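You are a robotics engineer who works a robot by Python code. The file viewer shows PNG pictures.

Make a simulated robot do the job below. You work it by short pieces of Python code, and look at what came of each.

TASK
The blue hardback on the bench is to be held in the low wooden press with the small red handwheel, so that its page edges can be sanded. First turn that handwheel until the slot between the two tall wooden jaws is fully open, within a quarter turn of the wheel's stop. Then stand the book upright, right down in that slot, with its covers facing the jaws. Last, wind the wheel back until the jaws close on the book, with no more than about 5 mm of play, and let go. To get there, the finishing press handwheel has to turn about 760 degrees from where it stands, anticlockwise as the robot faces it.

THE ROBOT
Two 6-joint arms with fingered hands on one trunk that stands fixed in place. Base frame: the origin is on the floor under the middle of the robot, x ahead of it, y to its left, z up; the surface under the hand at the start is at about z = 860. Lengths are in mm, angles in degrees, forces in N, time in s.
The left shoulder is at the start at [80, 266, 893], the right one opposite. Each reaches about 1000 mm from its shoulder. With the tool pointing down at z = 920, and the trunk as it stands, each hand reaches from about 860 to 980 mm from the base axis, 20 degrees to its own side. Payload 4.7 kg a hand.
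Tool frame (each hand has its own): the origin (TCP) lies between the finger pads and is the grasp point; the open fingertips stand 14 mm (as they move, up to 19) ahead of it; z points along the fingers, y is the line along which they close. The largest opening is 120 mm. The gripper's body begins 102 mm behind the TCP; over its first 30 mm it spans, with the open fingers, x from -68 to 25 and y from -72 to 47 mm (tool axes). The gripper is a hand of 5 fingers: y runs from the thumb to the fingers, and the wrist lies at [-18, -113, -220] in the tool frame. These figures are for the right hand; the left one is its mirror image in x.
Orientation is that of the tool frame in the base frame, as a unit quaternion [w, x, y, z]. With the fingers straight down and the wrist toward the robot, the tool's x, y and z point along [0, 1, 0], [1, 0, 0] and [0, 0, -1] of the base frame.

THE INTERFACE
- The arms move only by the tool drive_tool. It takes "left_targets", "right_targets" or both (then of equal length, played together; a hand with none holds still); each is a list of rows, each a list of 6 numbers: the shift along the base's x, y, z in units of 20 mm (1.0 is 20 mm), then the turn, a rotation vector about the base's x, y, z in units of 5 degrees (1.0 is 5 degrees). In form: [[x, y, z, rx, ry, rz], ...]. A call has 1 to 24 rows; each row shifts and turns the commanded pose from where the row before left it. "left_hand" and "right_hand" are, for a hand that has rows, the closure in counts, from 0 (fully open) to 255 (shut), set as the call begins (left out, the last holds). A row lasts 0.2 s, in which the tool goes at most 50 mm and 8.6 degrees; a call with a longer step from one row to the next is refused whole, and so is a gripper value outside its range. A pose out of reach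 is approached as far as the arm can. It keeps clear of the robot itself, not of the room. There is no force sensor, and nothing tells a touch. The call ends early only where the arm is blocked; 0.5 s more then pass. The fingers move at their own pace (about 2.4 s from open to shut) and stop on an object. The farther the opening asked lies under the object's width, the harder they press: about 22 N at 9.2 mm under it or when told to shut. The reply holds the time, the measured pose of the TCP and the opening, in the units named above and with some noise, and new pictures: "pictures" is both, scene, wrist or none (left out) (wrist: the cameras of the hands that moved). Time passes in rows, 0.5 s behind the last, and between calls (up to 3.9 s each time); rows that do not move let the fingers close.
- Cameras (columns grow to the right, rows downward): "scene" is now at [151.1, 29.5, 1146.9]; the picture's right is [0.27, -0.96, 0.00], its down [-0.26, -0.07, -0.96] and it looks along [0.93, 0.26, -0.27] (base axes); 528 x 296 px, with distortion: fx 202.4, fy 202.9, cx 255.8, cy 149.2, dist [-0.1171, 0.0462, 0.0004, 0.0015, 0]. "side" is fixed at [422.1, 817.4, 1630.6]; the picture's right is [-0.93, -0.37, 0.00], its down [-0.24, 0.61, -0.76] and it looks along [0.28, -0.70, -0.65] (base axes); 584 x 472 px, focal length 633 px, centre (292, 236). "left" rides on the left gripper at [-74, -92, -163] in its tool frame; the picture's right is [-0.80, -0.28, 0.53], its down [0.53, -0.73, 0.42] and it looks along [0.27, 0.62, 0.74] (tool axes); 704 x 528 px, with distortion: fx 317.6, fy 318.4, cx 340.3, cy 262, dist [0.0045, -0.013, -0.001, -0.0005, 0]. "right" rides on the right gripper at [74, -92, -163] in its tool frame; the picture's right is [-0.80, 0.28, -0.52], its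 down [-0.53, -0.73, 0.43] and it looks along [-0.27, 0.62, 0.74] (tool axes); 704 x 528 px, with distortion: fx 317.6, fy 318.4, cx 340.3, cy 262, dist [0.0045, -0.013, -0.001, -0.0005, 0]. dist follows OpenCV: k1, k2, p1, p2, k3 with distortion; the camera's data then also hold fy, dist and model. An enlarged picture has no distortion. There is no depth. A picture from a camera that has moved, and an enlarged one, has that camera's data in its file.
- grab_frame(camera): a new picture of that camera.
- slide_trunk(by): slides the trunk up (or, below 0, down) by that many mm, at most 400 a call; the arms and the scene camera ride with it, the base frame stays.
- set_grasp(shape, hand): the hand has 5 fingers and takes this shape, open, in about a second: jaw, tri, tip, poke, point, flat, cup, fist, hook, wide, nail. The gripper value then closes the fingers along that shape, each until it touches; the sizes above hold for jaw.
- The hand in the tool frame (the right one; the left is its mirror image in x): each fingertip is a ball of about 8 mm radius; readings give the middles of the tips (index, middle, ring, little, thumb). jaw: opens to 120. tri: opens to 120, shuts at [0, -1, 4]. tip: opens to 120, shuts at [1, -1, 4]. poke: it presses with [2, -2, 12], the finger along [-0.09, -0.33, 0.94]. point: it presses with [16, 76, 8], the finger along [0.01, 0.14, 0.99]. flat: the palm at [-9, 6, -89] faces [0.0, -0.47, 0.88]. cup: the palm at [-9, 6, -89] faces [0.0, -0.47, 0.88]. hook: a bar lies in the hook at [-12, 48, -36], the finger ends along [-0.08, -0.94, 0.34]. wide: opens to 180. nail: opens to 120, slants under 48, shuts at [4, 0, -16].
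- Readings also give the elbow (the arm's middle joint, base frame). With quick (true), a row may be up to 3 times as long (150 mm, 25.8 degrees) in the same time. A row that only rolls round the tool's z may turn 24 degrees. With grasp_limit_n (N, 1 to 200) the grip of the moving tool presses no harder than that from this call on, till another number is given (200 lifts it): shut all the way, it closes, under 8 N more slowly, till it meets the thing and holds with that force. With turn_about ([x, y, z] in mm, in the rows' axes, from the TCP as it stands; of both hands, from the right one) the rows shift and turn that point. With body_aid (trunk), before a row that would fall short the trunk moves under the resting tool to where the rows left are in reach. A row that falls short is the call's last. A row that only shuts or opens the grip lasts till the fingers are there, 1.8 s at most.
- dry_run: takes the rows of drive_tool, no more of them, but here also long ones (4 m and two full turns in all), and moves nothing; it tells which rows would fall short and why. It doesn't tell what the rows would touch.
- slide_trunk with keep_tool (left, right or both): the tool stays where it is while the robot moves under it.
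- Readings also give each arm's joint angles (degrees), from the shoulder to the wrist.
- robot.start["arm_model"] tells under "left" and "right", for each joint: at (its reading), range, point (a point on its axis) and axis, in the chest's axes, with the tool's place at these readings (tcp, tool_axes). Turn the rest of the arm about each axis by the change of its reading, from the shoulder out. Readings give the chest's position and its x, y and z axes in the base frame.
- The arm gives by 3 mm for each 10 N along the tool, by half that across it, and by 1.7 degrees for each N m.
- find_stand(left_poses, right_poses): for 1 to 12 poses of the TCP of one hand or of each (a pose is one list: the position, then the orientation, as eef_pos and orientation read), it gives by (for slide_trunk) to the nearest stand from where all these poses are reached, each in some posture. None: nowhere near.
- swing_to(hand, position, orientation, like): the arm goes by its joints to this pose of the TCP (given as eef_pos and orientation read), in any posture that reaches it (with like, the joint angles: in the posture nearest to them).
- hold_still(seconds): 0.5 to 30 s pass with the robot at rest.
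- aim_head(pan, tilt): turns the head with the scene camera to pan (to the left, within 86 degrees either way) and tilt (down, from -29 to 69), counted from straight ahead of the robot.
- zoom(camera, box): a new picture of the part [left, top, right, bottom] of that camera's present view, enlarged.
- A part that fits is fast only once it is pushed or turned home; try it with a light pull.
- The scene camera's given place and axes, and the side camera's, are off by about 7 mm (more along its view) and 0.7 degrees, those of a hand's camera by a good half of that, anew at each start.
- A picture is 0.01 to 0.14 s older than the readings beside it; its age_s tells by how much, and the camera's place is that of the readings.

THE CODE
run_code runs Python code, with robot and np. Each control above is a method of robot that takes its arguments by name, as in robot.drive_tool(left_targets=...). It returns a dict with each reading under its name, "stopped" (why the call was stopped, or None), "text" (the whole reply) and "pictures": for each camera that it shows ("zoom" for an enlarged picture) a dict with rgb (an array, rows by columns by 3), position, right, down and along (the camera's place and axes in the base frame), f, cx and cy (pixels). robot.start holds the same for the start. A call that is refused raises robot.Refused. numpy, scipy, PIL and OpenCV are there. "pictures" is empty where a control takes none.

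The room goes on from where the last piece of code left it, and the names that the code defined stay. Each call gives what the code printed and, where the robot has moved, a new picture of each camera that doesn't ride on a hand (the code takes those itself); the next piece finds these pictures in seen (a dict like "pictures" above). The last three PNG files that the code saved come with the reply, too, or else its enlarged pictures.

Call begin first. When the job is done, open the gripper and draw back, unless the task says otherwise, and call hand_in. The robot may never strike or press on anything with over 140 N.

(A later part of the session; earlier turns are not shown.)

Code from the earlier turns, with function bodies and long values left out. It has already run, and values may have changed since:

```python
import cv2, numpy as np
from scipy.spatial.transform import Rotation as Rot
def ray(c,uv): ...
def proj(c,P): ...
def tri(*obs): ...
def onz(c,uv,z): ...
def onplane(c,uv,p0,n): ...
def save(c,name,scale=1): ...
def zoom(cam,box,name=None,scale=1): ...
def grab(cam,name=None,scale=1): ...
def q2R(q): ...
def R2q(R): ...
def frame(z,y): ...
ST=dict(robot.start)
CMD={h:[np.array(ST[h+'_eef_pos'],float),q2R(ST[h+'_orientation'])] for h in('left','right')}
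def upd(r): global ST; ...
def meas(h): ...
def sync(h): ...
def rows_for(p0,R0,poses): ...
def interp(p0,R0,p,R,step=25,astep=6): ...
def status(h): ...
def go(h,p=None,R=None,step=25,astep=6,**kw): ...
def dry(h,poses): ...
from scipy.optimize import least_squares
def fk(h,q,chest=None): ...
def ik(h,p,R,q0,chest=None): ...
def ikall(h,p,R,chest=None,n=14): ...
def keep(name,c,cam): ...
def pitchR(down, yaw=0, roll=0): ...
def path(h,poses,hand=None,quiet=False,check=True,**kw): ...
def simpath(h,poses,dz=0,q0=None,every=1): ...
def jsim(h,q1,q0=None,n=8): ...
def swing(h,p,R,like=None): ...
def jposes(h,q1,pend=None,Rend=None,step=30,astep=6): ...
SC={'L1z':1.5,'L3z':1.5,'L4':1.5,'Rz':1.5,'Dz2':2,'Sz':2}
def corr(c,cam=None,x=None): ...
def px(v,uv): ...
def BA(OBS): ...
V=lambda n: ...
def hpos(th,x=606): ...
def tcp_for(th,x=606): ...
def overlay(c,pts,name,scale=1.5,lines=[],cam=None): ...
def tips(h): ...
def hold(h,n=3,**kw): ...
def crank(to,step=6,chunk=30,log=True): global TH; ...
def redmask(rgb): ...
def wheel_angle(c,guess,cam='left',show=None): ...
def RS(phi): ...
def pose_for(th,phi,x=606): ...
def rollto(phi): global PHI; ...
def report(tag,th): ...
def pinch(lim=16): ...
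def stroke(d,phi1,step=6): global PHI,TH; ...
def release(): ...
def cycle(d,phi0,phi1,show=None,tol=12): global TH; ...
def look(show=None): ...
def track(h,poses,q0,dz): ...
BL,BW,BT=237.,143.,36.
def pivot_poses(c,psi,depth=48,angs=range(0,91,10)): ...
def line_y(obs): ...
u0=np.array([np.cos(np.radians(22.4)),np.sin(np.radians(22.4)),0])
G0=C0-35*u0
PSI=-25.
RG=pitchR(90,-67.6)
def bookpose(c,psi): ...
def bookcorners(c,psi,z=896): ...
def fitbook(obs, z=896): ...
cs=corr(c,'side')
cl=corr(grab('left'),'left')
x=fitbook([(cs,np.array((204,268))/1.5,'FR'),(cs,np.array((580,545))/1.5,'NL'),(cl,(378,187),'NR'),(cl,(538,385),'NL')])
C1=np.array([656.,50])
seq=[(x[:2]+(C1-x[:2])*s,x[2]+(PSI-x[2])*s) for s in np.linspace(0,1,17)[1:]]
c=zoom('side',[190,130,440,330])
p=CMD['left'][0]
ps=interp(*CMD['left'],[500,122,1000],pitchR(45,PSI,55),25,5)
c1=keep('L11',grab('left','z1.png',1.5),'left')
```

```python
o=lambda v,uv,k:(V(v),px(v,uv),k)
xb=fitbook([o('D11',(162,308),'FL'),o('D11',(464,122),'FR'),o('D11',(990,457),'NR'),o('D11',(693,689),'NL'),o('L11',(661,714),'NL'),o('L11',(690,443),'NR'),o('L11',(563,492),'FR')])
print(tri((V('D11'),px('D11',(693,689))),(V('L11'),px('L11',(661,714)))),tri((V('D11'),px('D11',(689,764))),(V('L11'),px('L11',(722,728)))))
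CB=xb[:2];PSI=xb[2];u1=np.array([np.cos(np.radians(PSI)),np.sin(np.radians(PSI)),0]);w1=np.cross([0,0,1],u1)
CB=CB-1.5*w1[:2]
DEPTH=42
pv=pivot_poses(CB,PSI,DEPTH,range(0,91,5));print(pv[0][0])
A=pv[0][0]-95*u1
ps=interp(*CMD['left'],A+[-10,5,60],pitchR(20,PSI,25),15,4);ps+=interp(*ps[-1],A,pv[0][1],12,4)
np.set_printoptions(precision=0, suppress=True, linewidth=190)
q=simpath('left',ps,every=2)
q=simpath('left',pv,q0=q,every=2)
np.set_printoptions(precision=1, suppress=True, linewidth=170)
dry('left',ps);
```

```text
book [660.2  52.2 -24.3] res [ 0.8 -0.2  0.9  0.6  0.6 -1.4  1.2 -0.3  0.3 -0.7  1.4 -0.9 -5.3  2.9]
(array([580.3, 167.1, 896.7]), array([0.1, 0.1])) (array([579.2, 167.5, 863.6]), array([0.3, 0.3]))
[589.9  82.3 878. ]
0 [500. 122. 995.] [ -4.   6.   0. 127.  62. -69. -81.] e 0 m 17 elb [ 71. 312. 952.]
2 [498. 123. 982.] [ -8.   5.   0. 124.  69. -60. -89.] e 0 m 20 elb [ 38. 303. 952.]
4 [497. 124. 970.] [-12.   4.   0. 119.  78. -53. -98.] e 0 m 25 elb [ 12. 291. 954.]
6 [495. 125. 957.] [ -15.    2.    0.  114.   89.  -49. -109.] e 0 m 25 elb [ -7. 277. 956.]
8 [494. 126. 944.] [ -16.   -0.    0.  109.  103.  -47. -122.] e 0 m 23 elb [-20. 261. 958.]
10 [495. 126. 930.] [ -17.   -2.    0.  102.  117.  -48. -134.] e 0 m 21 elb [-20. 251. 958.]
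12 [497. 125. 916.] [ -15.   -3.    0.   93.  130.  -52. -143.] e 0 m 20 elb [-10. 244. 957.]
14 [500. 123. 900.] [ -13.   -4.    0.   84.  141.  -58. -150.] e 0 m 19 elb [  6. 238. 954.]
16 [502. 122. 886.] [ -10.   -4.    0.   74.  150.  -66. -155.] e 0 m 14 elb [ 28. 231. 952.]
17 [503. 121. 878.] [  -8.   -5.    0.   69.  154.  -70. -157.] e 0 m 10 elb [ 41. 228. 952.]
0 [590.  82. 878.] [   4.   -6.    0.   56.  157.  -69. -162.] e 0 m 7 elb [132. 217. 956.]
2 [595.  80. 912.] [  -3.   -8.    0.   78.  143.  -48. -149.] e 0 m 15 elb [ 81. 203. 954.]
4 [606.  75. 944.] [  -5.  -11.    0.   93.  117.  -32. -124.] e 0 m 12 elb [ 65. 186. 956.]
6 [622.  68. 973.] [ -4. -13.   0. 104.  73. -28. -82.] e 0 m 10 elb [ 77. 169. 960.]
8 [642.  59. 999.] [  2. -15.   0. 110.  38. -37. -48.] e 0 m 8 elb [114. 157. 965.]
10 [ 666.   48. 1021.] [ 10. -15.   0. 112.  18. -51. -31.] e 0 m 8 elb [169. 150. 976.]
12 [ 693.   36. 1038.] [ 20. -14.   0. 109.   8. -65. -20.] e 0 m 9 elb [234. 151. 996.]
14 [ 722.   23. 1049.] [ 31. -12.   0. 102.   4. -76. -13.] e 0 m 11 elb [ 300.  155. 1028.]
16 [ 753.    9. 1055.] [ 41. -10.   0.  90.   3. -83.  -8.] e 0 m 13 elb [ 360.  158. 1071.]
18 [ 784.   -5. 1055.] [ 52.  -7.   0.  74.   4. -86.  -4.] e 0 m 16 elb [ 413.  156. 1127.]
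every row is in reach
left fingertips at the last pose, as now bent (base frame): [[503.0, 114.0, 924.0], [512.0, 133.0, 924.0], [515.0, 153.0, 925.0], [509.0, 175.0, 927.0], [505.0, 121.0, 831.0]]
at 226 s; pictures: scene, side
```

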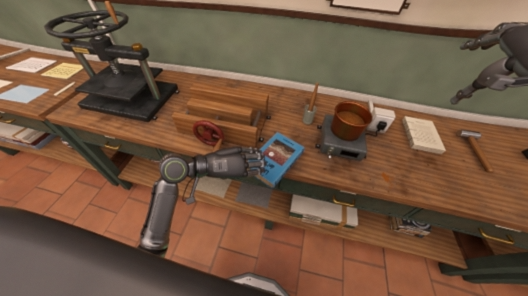

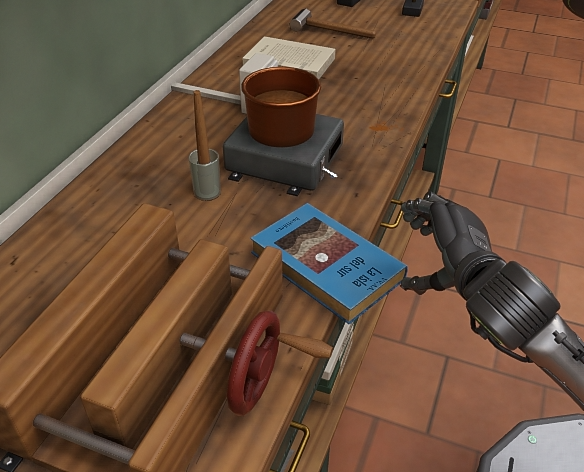

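```python
def pivot_poses(c,psi,depth=42,angs=range(0,91,10),zb=861.5):
    u=np.array([np.cos(np.radians(psi)),np.sin(np.radians(psi)),0]);piv=np.array([c[0],c[1],zb])+u*BL/2
    p0=np.array([c[0],c[1],zb+35/2])-u*(BL/2-depth);w=np.cross([0,0,1],u)
    return [(piv+Rot.from_rotvec(w*np.radians(a)).apply(p0-piv),pitchR(a,psi)) for a in angs]
pv=pivot_poses(CB,PSI,DEPTH,range(0,91,5));A=pv[0][0]-95*u1
path('left',ps);sync('left');go('left',A+30*u1,pv[0][1],step=10)
def box(c,psi): 
    t,b=bookcorners(c,psi,896.5),bookcorners(c,psi,861.5);return [t,b]+[[t[i],b[i]] for i in range(4)]
c=grab('left');overlay(c,tips('left'),'z3.png',1.5,box(xb[:2],PSI),cam='left')
zoom('side',[260,200,480,378],'z2.png',1.5);print(tips('left'))
```

```text
left t 229.8 pos [501.9 122.1 878.9] err [-1.4  0.7  0.9] rerr [ 0.1 -0.2 -0.2] gap 76.0 J [-8.9, -4.9, 0.0, 69.5, 153.4, -70.4, -156.9] elb [37.9, 230.2, 951.5]
left t 231.1 pos [531.2 110.  877. ] err [ 0.6  1.  -2. ] rerr [0.2 0.4 0.4] gap 76.0 J [-5.6, -5.7, 0.0, 66.8, 153.9, -68.6, -158.2] elb [59.8, 223.4, 949.4]
[[532.9 101.1 922.6]
 [541.7 120.  923.3]
 [544.4 139.9 924.2]
 [538.5 162.8 925.7]
 [534.9 107.8 830.5]]
at 231 s; pictures: scene, side, z3.png, z2.png
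```

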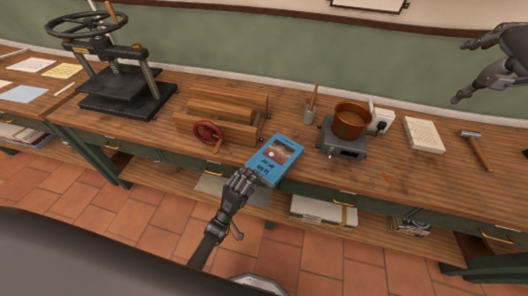

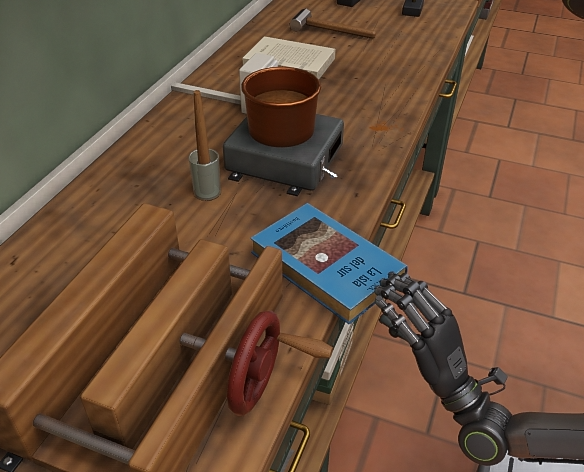

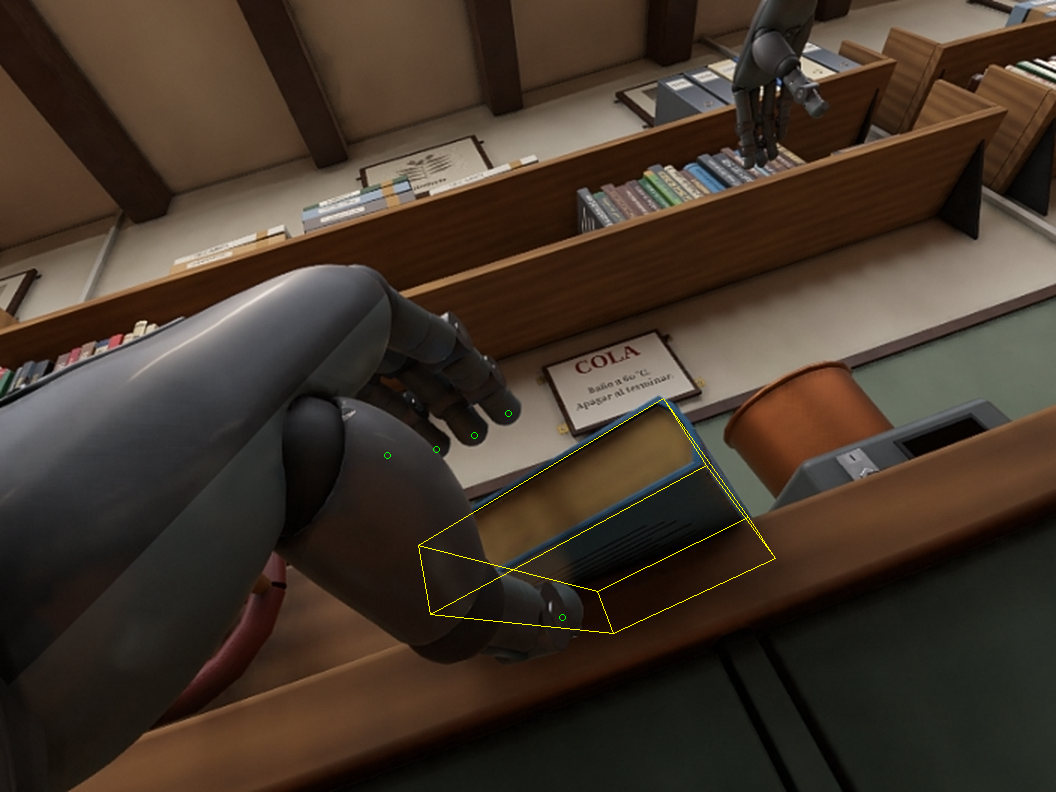

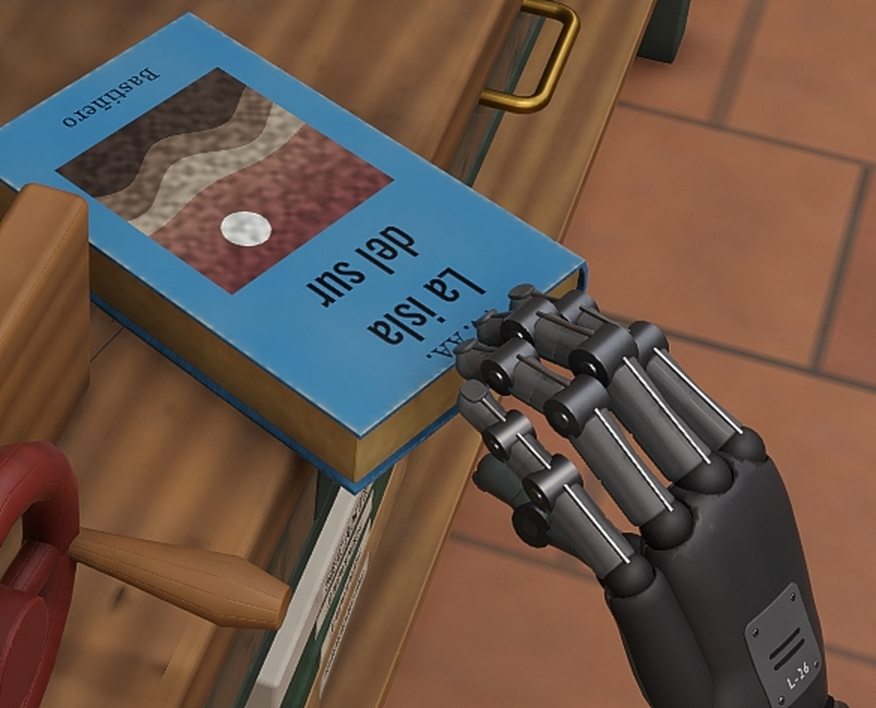

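```python
CB=CB-1.5*w1[:2];pv=pivot_poses(CB,PSI,DEPTH,range(0,91,5))
go('left',*pv[0],step=8)
print(tips('left'))
c=grab('left');overlay(c,tips('left'),'z1.png',1,cam='left')
hold('left',1,hand=255,grasp_limit_n=200,quiet=True);hold('left',4)
print(ST['left_fingertips']);print(tips('left'))
c=grab('left');overlay(c,tips('left'),'z3.png',1.5,box(xb[:2],PSI),cam='left')
zoom('side',[240,180,460,358],'z2.png',1.5);
```

```text
left t 233.2 pos [589.6  81.6 876.3] err [ 0.3  0.7 -2.7] rerr [0.3 0.5 0.4] gap 76.0 J [3.0, -6.7, 0.0, 57.6, 156.1, -68.4, -162.2] elb [125.5, 218.9, 954.7]
[[591.4  72.7 921.8]
 [600.2  91.5 922.6]
 [602.9 111.4 923.5]
 [597.  134.3 925.1]
 [593.2  79.5 829.8]]
left t 236.8 pos [589.3  81.5 878.8] err [ 0.   0.6 -0.2] rerr [ 0.2 -0.   0.3] gap 29.1 J [3.3, -6.6, 0.0, 57.1, 156.2, -68.9, -162.6] elb [125.8, 217.3, 951.9]
[[-6.9, 23.7, 4.7], [13.2, 24.1, 5.0], [32.8, 24.2, 0.2], [51.3, 22.3, -15.1], [-0.3, -24.3, 3.4]]
[[590.8  73.2 902.5]
 [599.2  91.4 902.9]
 [602.8 111.3 903.1]
 [596.4 134.4 901.3]
 [592.3  79.9 854.5]]
at 237 s; pictures: scene, side, z1.png, z3.png, z2.png
```

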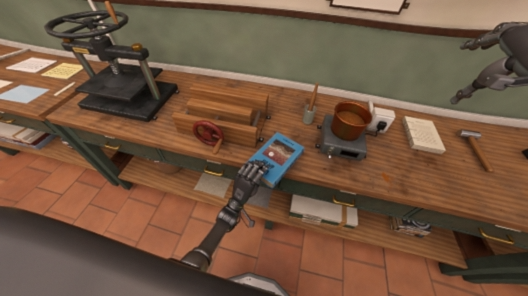

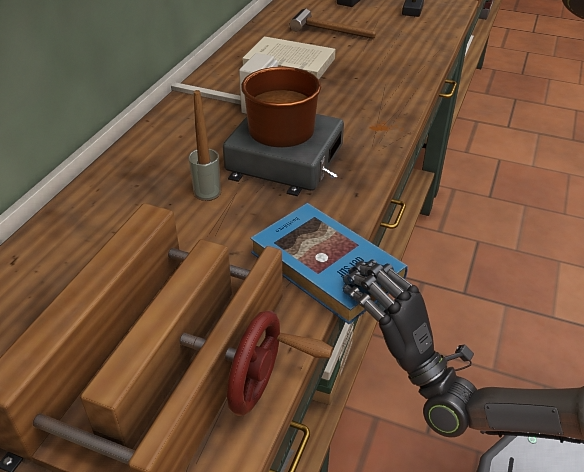

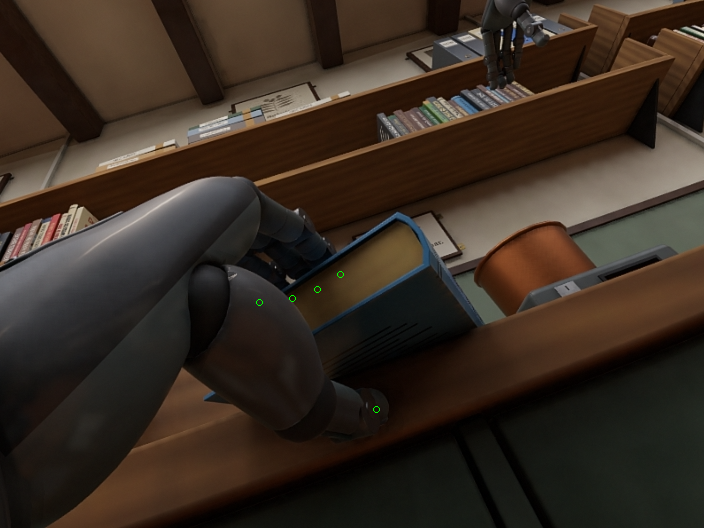

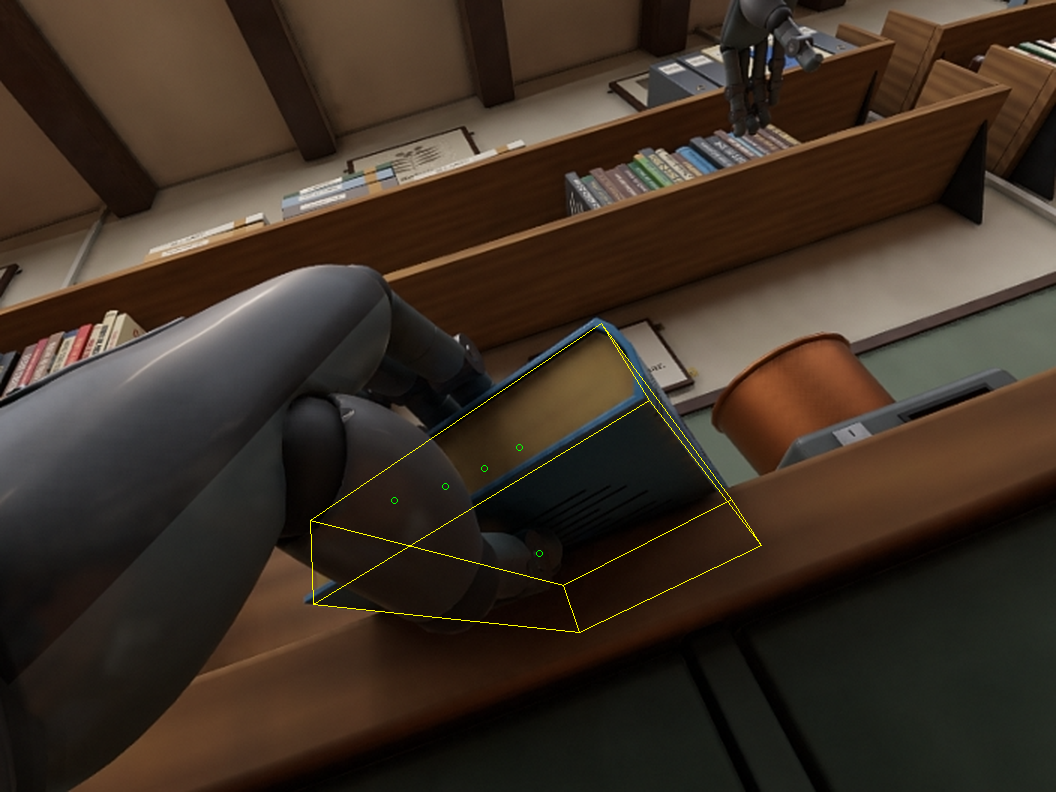

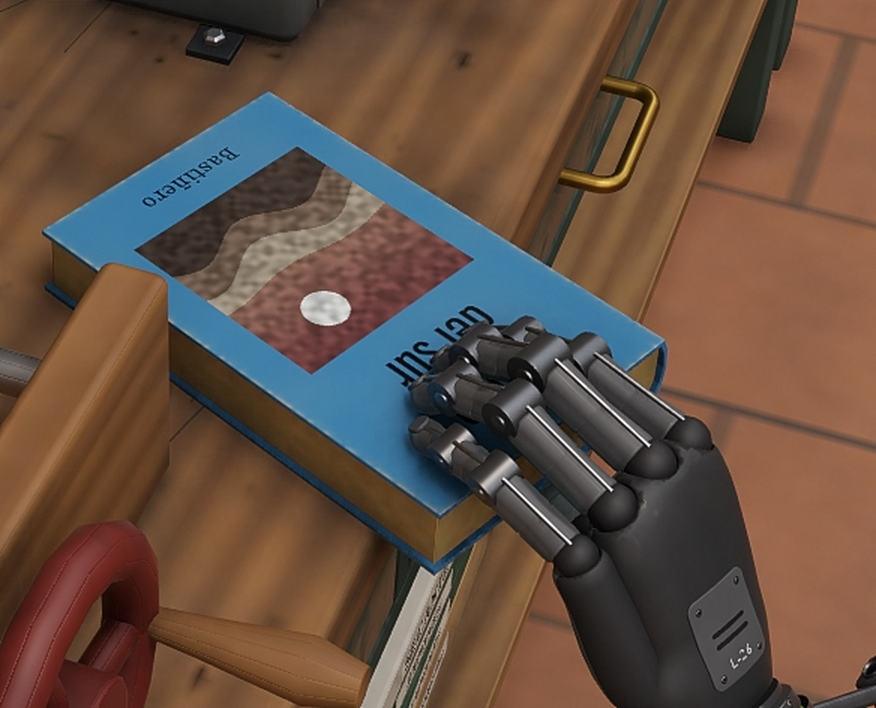

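```python
def pvs(a0,a1,d=2.5):
    angs=np.arange(a0+d,a1+.01,d);return [(p+[0,0,min(2,a/10)],R) for (p,R),a in zip(pivot_poses(CB,PSI,DEPTH,angs),angs)]
# book box in the tool frame
p0,R0t=meas('left')
BOX_T=[R0t.inv().apply(np.array(L)-p0) for L in box(xb[:2]-0*w1[:2],PSI)]
def boxnow():
    p,R=meas('left');return [R.apply(L)+p for L in BOX_T]
path('left',pvs(0,35));print(ST['left_fingertips'])
c=grab('left');overlay(c,tips('left'),'z3.png',1,boxnow(),cam='left')
c=zoom('side',[220,130,480,340]);overlay(c,[],'z2.png',1.5,boxnow(),cam='side')
```

```text
Traceback (most recent call last):
  File "code51", line 9, in <module>
    path('left',pvs(0,35));print(ST['left_fingertips'])
    ~~~~^^^^^^^^^^^^^^^^^^
  File "code8", line 9, in path
    if 'would fall short' in t: raise RuntimeError('DRY: '+t)
                                ^^^^^^^^^^^^^^^^^^^^^^^^^^^^^
RuntimeError: DRY: left hand would fall short: row 6, 7, 8, 9, 10, 11, 12, 13, 14 (row 6: the arm would meet the robot's body; short by 8.0 mm and 2.0 degrees; the last pose is in reach with the trunk moved by -350.0 mm; with body_aid the robot looks for a place from which the rows are in reach)
left fingertips at the last pose, as now bent (base frame): [[644.0, 49.0, 1005.0], [652.0, 68.0, 1005.0], [657.0, 88.0, 1008.0], [652.0, 109.0, 1016.0], [620.0, 67.0, 967.0]]
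at 237 s; pictures: scene, side
```

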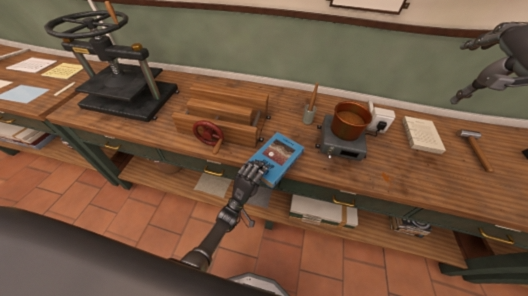

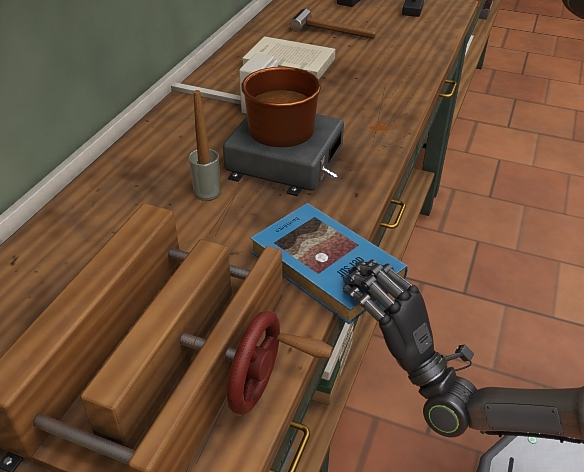

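```python
print('bracket',onz(V('D11'),px('D11',(392,62)),864),'hotplate corner',onz(V('D11'),px('D11',(500,50)),865),'bracket2',onz(V('S11'),px('S11',(815,112)),864),'jar',onz(V('S11'),px('S11',(738,78)),861))
def pvs(a0,a1,d=2.5,fw=0,lf=0,dpsi=0):
    out=[]
    for a in np.arange(a0+d,a1+.01,d):
        p,R=pivot_poses(CB,PSI,DEPTH,[a])[0];s=np.interp(a,[0,5,30,55,90],[0,0,1,1,0.3]);s2=np.interp(a,[0,5,35,90],[0,0,1,1])
        out.append((p+[0,0,min(2,a/10)]+s*fw*u1+s2*lf*w1,Rot.from_euler('z',dpsi*s2,degrees=True)*R))
    return out
for fw,lf,dp in [(30,0,0),(60,0,0),(90,0,0),(40,15,0),(40,0,-8),(0,0,-12),(60,15,-8)]:
    t=robot.dry_run(left_targets=rows_for(*CMD['left'],pvs(0,90,5,fw,lf,dp)))['text'];print(fw,lf,dp,t.split('\n')[0][:190])
```

```text
bracket [ 789.8 -124.9  864. ] hotplate corner [ 753.7 -145.8  865. ] bracket2 [ 922.5 -123.5  864. ] jar [948.8 -62.5 861. ]
30 0 0 left hand would fall short: row 3, 4, 5, 6, 7, 8, 9, 10, 11, 12, 13, 14, 15, 16, 17, 18 (row 3: the arm would meet the robot's body; short by 11.0 mm and 3.0 degrees; another posture of the 
60 0 0 left hand would fall short: row 3, 4, 5, 6, 7, 8, 9, 10, 11, 12, 13, 14, 15, 16, 17, 18 (row 3: the arm would meet the robot's body; short by 15.0 mm and 3.0 degrees; another posture of the 
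90 0 0 left hand would fall short: row 3, 4, 5, 6, 7, 8, 9, 10, 11, 12, 13, 14, 15, 16, 17, 18 (row 3: the arm would meet the robot's body; short by 19.0 mm and 3.0 degrees; another posture of the 
40 15 0 left hand would fall short: row 3, 4, 5, 6, 7, 8, 9, 10, 11, 12, 13, 14, 15, 16, 17, 18 (row 3: the arm would meet the robot's body; short by 4.0 mm and 1.0 degrees; another posture of the a
40 0 -8 left hand would fall short: row 8, 9, 10, 11, 12, 13, 14, 15, 16, 17, 18 (row 8: the arm would meet the robot's body; short by 14.0 mm and 4.0 degrees; another posture of the arm reaches the
0 0 -12 every row is in reach
60 15 -8 every row is in reach
at 237 s; pictures: scene, side
```

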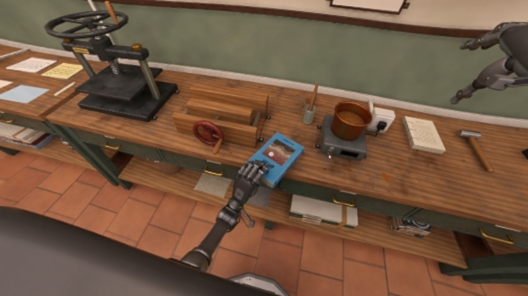

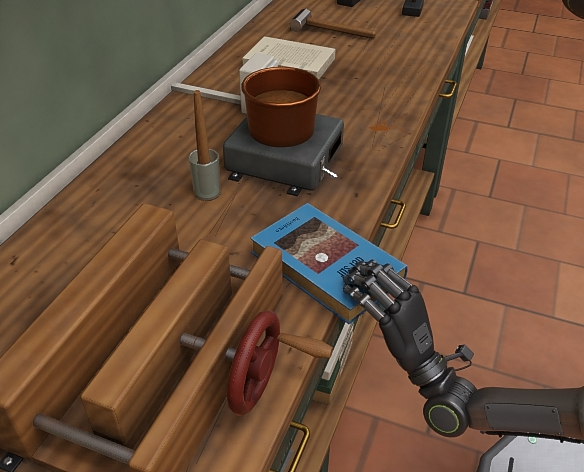

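```python
TAIL=np.r_[CB,861.5]+u1*BL/2
def pvs(a0,a1,d=2.5,dpsi=-8):
    out=[]
    for a in np.arange(a0+d,a1+.01,d):
        p,R=pivot_poses(CB,PSI,DEPTH,[a])[0];s=np.interp(a,[0,3,40,90],[0,0,1,1]);Z=Rot.from_euler('z',dpsi*s,degrees=True)
        out.append((TAIL+Z.apply(p-TAIL)+[0,0,min(2,a/10)],Z*R))
    return out
def boxpts(p,R):
    P=[]
    for L in BOX_T:
        for a,b in zip(L[:-1],L[1:]): P+=[a+(b-a)*s for s in np.linspace(0,1,40)]
    return R.apply(np.array(P))+p
def dist_box(P,lo,hi): return np.linalg.norm(np.maximum(0,np.maximum(np.array(lo)-P,P-np.array(hi))),axis=1).min()
PRESS=[([702,147,860],[732,549,971]),([702,147,860],[951,549,881]),([773,193,880],[822,504,991]),([893,147,860],[951,549,991]),([748,122,860],[776,150,872]),([730,160,935],[895,180,955])]
for dp in (-6,-8,-10):
    ps=pvs(0,90,5,dp)
    t=robot.dry_run(left_targets=rows_for(*CMD['left'],ps))['text'];print(dp,t.split('\n')[0][:150],'clear',np.round([min(dist_box(boxpts(p,R),*b) for b in PRESS) for p,R in ps]))
```

```text
-6 left hand would fall short: row 10, 11, 12, 13, 14, 15, 16, 17, 18 (row 10: the arm would meet the robot's body; short by 15.0 mm and 4.0 degrees; ano clear [29. 28. 29. 27. 25. 24. 22. 20. 25. 34. 42. 50. 58. 60. 61. 63. 64. 65.]
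-8 every row is in reach clear [29. 28. 27. 25. 22. 20. 18. 16. 23. 33. 41. 50. 59. 61. 63. 65. 66. 67.]
-10 every row is in reach clear [29. 27. 26. 23. 20. 17. 14. 12. 22. 31. 40. 51. 61. 63. 65. 67. 68. 69.]
at 237 s; pictures: scene, side
```

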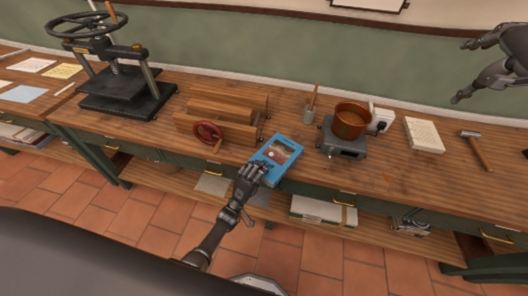

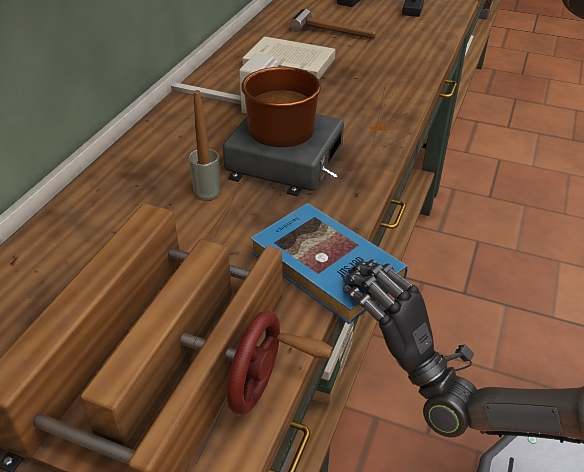

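```python
DP=-9
path('left',pvs(0,30,2.5,DP));print(ST['left_fingertips'])
c=grab('left');overlay(c,tips('left'),'z3.png',1,boxnow(),cam='left')
c=zoom('side',[220,130,480,340]);overlay(c,[],'z2.png',1.5,boxnow(),cam='side')
```

```text
left t 239.7 pos [629.4  83.1 974.5] err [-0.2  0.3 -1.7] rerr [0.2 0.2 0.4] gap 28.4 J [-0.9, -6.3, 0.0, 103.0, 77.4, -32.3, -78.5] elb [95.6, 219.5, 950.1]
[[-5.8, 22.1, 5.0], [13.5, 22.5, 4.4], [30.6, 22.6, -0.3], [49.9, 22.3, -14.7], [0.0, -26.1, 4.2]]
at 240 s; pictures: scene, side, z3.png, z2.png
```

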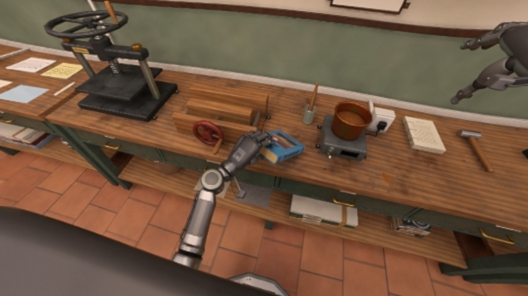

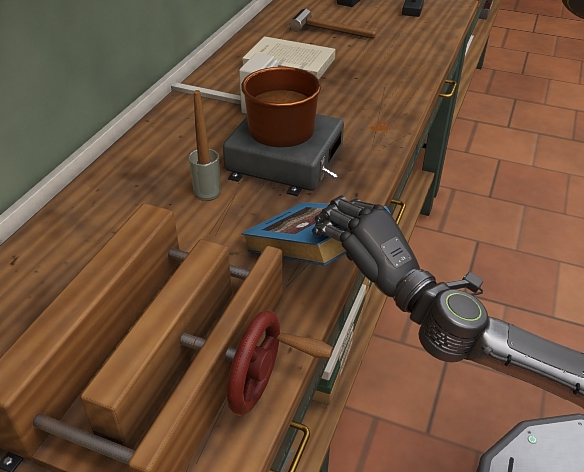

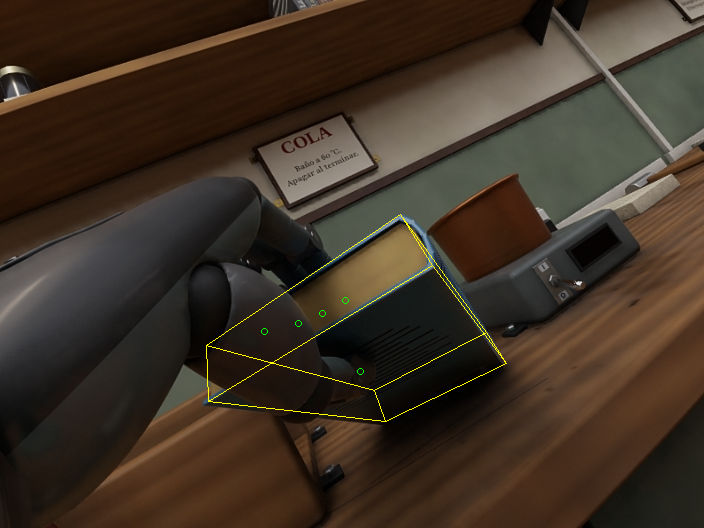

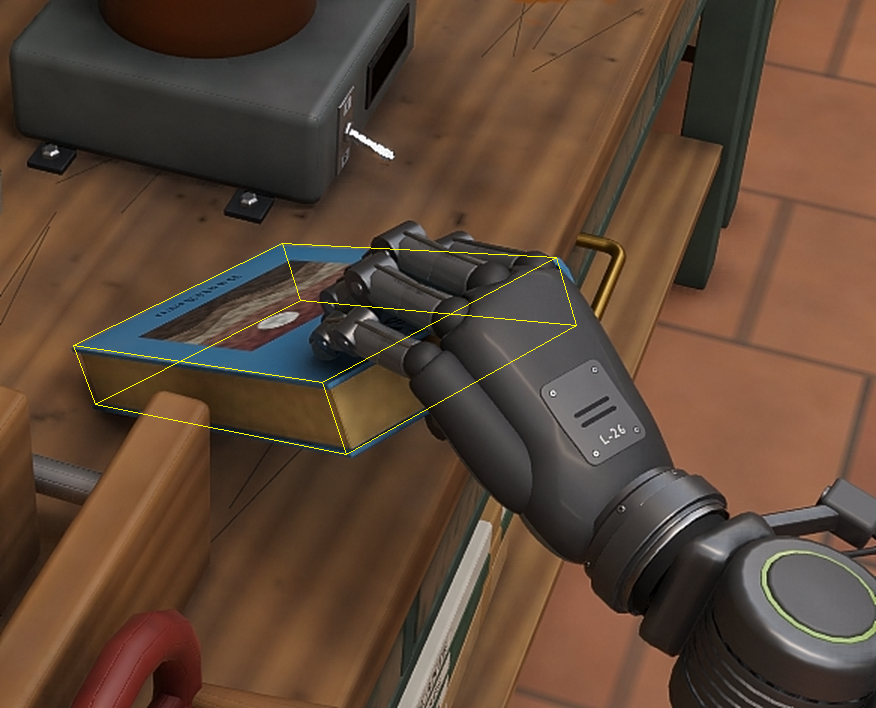

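```python
path('left',pvs(30,90,2.5,DP));print(ST['left_fingertips'])
c=zoom('side',[170,60,450,290]);overlay(c,[],'z1.png',1.2,boxnow(),cam='side')
go('left',CMD['left'][0]+[0,0,15],step=5);hold('left',5);print(ST['left_fingertips'])
c=grab('left');overlay(c,tips('left'),'z3.png',1,boxnow(),cam='left')
c=zoom('side',[170,60,450,290]);overlay(c,[],'z2.png',1.2,boxnow(),cam='side')
```

```text
left t 245.0 pos [ 783.1   -9.  1054.9] err [ 1.5 -0.1 -3.6] rerr [0.1 0.1 0.1] gap 28.3 J [52.0, -6.2, 0.0, 74.4, 10.6, -86.8, -11.4] elb [417.7, 164.1, 1126.4]
[[-6.8, 23.2, 4.3], [13.5, 22.5, 4.4], [32.1, 21.4, 0.3], [49.6, 20.8, -14.7], [-0.8, -24.7, 4.1]]
left t 246.3 pos [ 783.8   -8.1 1072.2] err [ 2.2  0.8 -1.3] rerr [ 0.1 -0.2  0.1] gap 28.0 J [53.0, -5.8, 0.0, 75.5, 11.0, -88.4, -10.8] elb [418.5, 166.8, 1132.7]
left t 248.3 pos [ 781.6   -8.9 1071.5] err [-0.  0. -2.] rerr [ 0.6 -0.1  0. ] gap 28.1 J [53.1, -6.0, 0.0, 75.5, 10.6, -88.9, -10.8] elb [422.1, 164.0, 1136.3]
[[-6.8, 23.2, 4.3], [13.5, 22.9, 5.8], [32.1, 21.4, 0.3], [49.9, 21.3, -13.7], [-1.0, -24.9, 3.4]]
at 248 s; pictures: scene, side, z1.png, z3.png, z2.png
```

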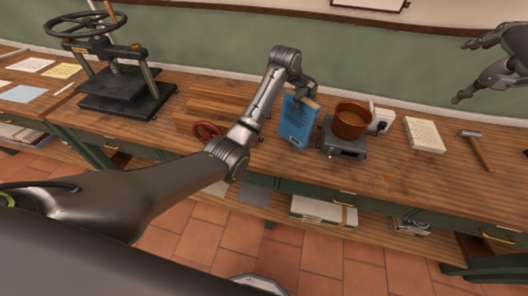

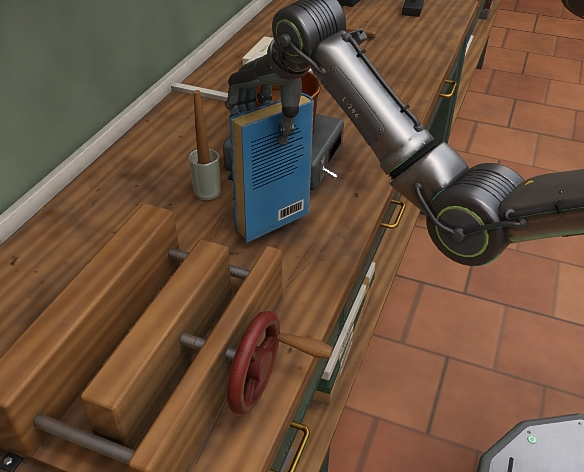

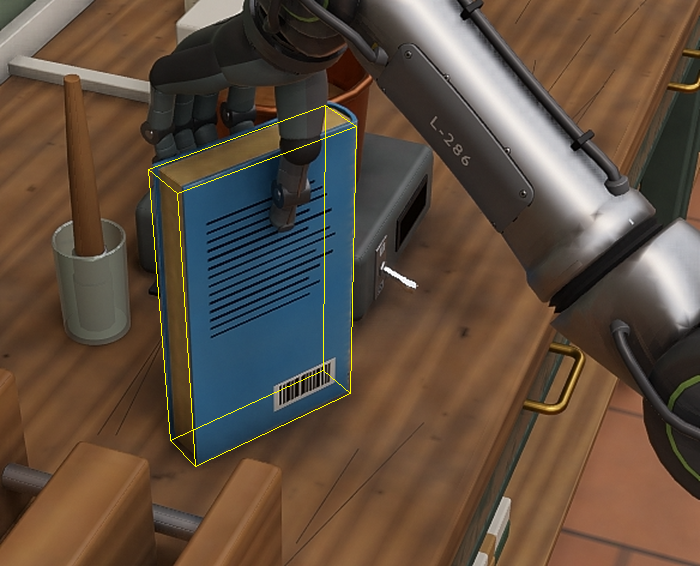

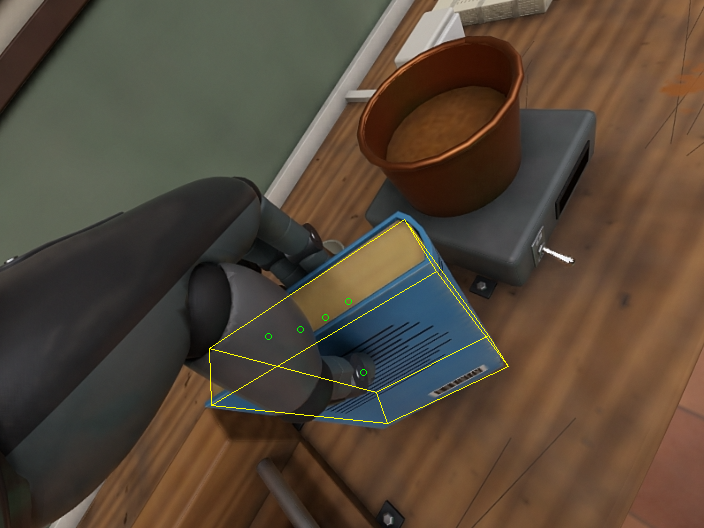

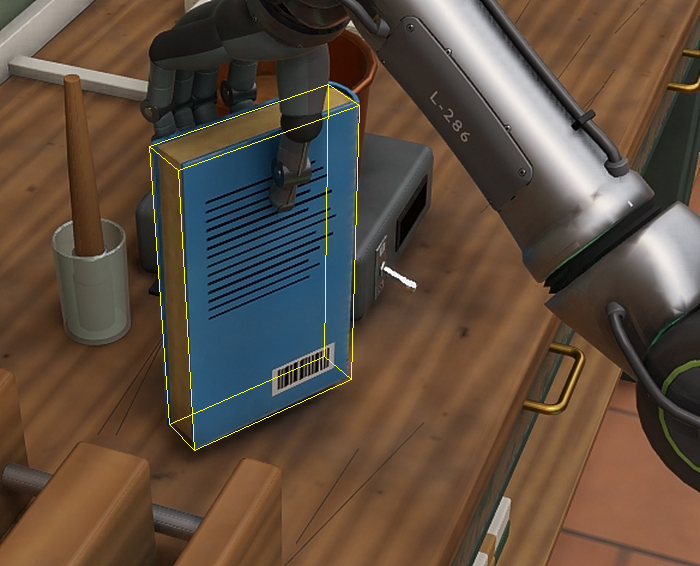

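```python
p=CMD['left'][0]
ps=interp(*CMD['left'],[p[0],p[1]+20,1224],CMD['left'][1],12)
ps+=interp(*ps[-1],[858,350,1224],pitchR(90,0),15,3)
print(np.round([min(dist_box(boxpts(p,R),*b) for b in PRESS) for p,R in ps]))
path('left',ps);hold('left',2);print(ST['left_fingertips'])
c=grab('left');slot=[[[822,194,990],[822,503,990],[893,503,990],[893,194,990],[822,194,990]]]
overlay(c,tips('left'),'z3.png',1.5,boxnow()+slot,cam='left')
c=zoom('side',[0,100,400,424]);overlay(c,[],'z2.png',2,boxnow()+slot,cam='side')
```

```text
[ 69.  71.  76.  81.  88.  89.  88.  87.  89.  92.  96. 101. 107.  96.  84.  74.  65.  53.  44.  39.  37.  37.  37.  37.  37.  37.  37.  38.  38.  38.  38.  38.  38.
  38.  39.  41.  41.]
left t 257.7 pos [ 858.1  350.9 1223.6] err [ 0.1  0.9 -0.4] rerr [0.  0.2 0.1] gap 27.1 J [62.2, 29.1, 0.0, 69.5, 24.5, -94.4, 7.4] elb [475.4, 397.6, 1252.0]
left t 258.1 pos [ 858.   350.9 1223.4] err [ 0.   0.9 -0.6] rerr [0.1 0.2 0.1] gap 27.0 J [62.2, 29.1, 0.0, 69.4, 24.5, -94.4, 7.4] elb [475.4, 397.6, 1252.0]
[[-6.8, 23.2, 4.3], [13.5, 22.9, 5.8], [31.4, 22.3, 0.3], [50.7, 20.3, -15.1], [-0.1, -24.8, 3.8]]
at 258 s; pictures: scene, side, z3.png, z2.png
```

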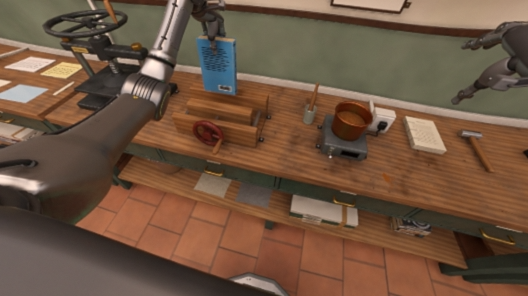

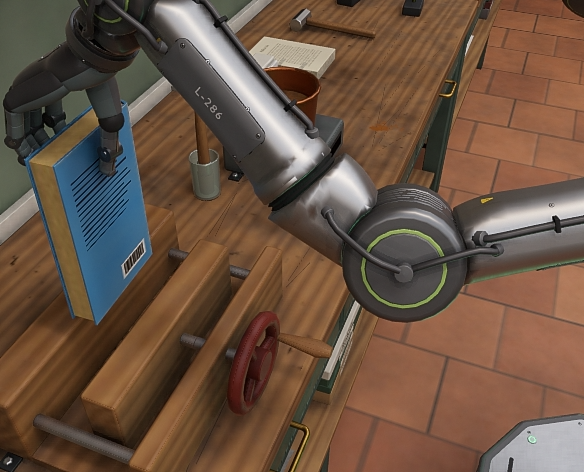

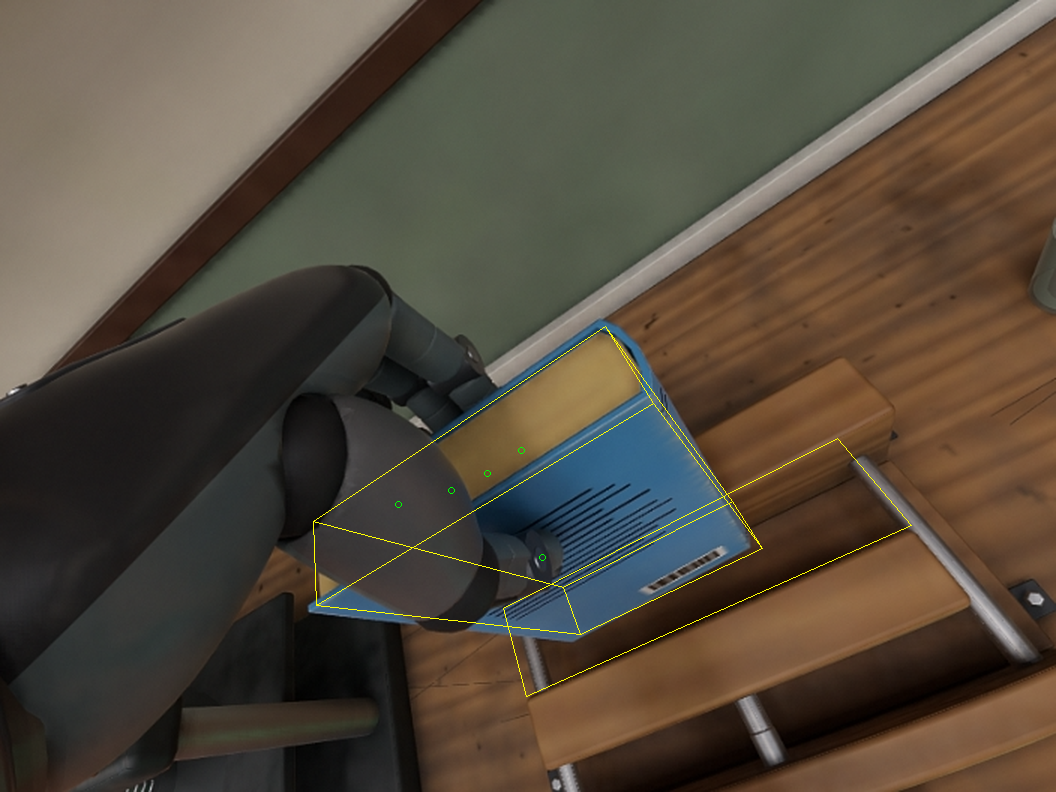

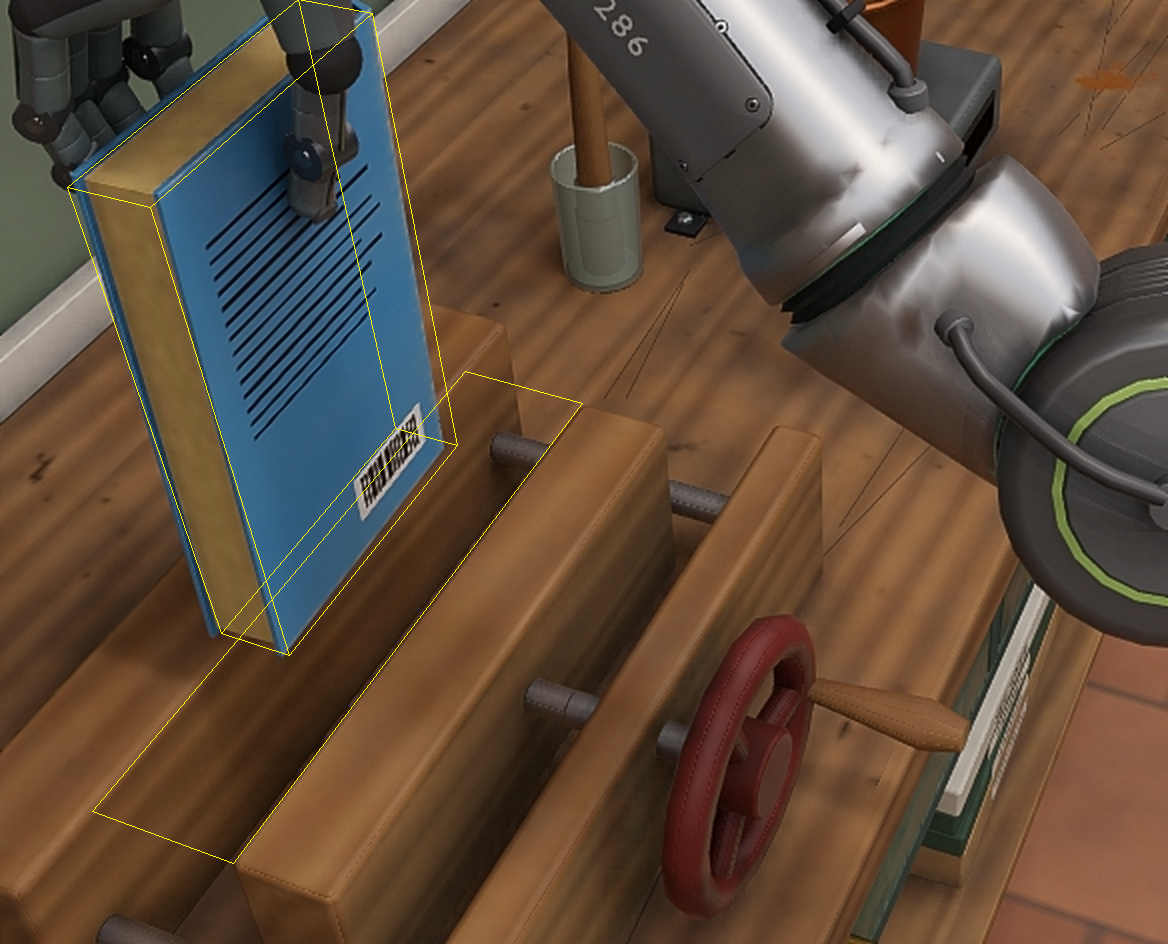

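```python
cs=corr(c,'side');cl=corr(grab('left'),'left')
f2=lambda uv,s:(np.array(uv)+.5)/s-.5
a=tri((cs,f2((443,448),2)),(cl,f2((750,548),1.5)));b=tri((cs,f2((286,657),2)),(cl,f2((577,641),1.5)));t=tri((cs,f2((156,206),2)),(cl,f2((309,610),1.5)))
print(a,b,t);yaw=np.degrees(np.arctan2(a[0][0]-b[0][0],b[0][1]-a[0][1]));print('yaw',yaw)
RP=pitchR(90,-np.clip(yaw,-3,3))
go('left',[856,350,1224],RP)
go('left',[856,350,1110],RP,step=10)
print(ST['left_fingertips'])
c=grab('left');overlay(c,tips('left'),'z3.png',1.5,boxnow()+slot,cam='left')
c=zoom('side',[0,130,400,454]);overlay(c,[],'z2.png',2,boxnow()+slot,cam='side')
```

```text
(array([ 843.5,  287.7, 1031.4]), array([0.5, 0.5])) (array([ 836.8,  427.4, 1031.7]), array([1., 1.])) (array([ 838.1,  425.2, 1267.2]), array([1., 1.]))
yaw 2.7249666093372493
left t 258.7 pos [ 855.8  350.4 1223.6] err [-0.2  0.4 -0.4] rerr [0.  0.3 0.3] gap 26.6 J [62.0, 29.6, 0.0, 69.4, 26.4, -94.3, 5.3] elb [472.6, 400.0, 1254.7]
left t 261.6 pos [ 855.6  350.5 1108.4] err [-0.4  0.5 -1.6] rerr [0.  0.3 0.3] gap 26.5 J [53.0, 26.1, 0.0, 69.2, 23.7, -84.9, 4.1] elb [442.5, 396.6, 1186.0]
[[-6.8, 23.2, 4.3], [13.5, 22.9, 5.8], [33.2, 22.4, 0.2], [50.7, 20.3, -15.1], [0.0, -25.8, 4.2]]
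at 262 s; pictures: scene, side, z3.png, z2.png
```

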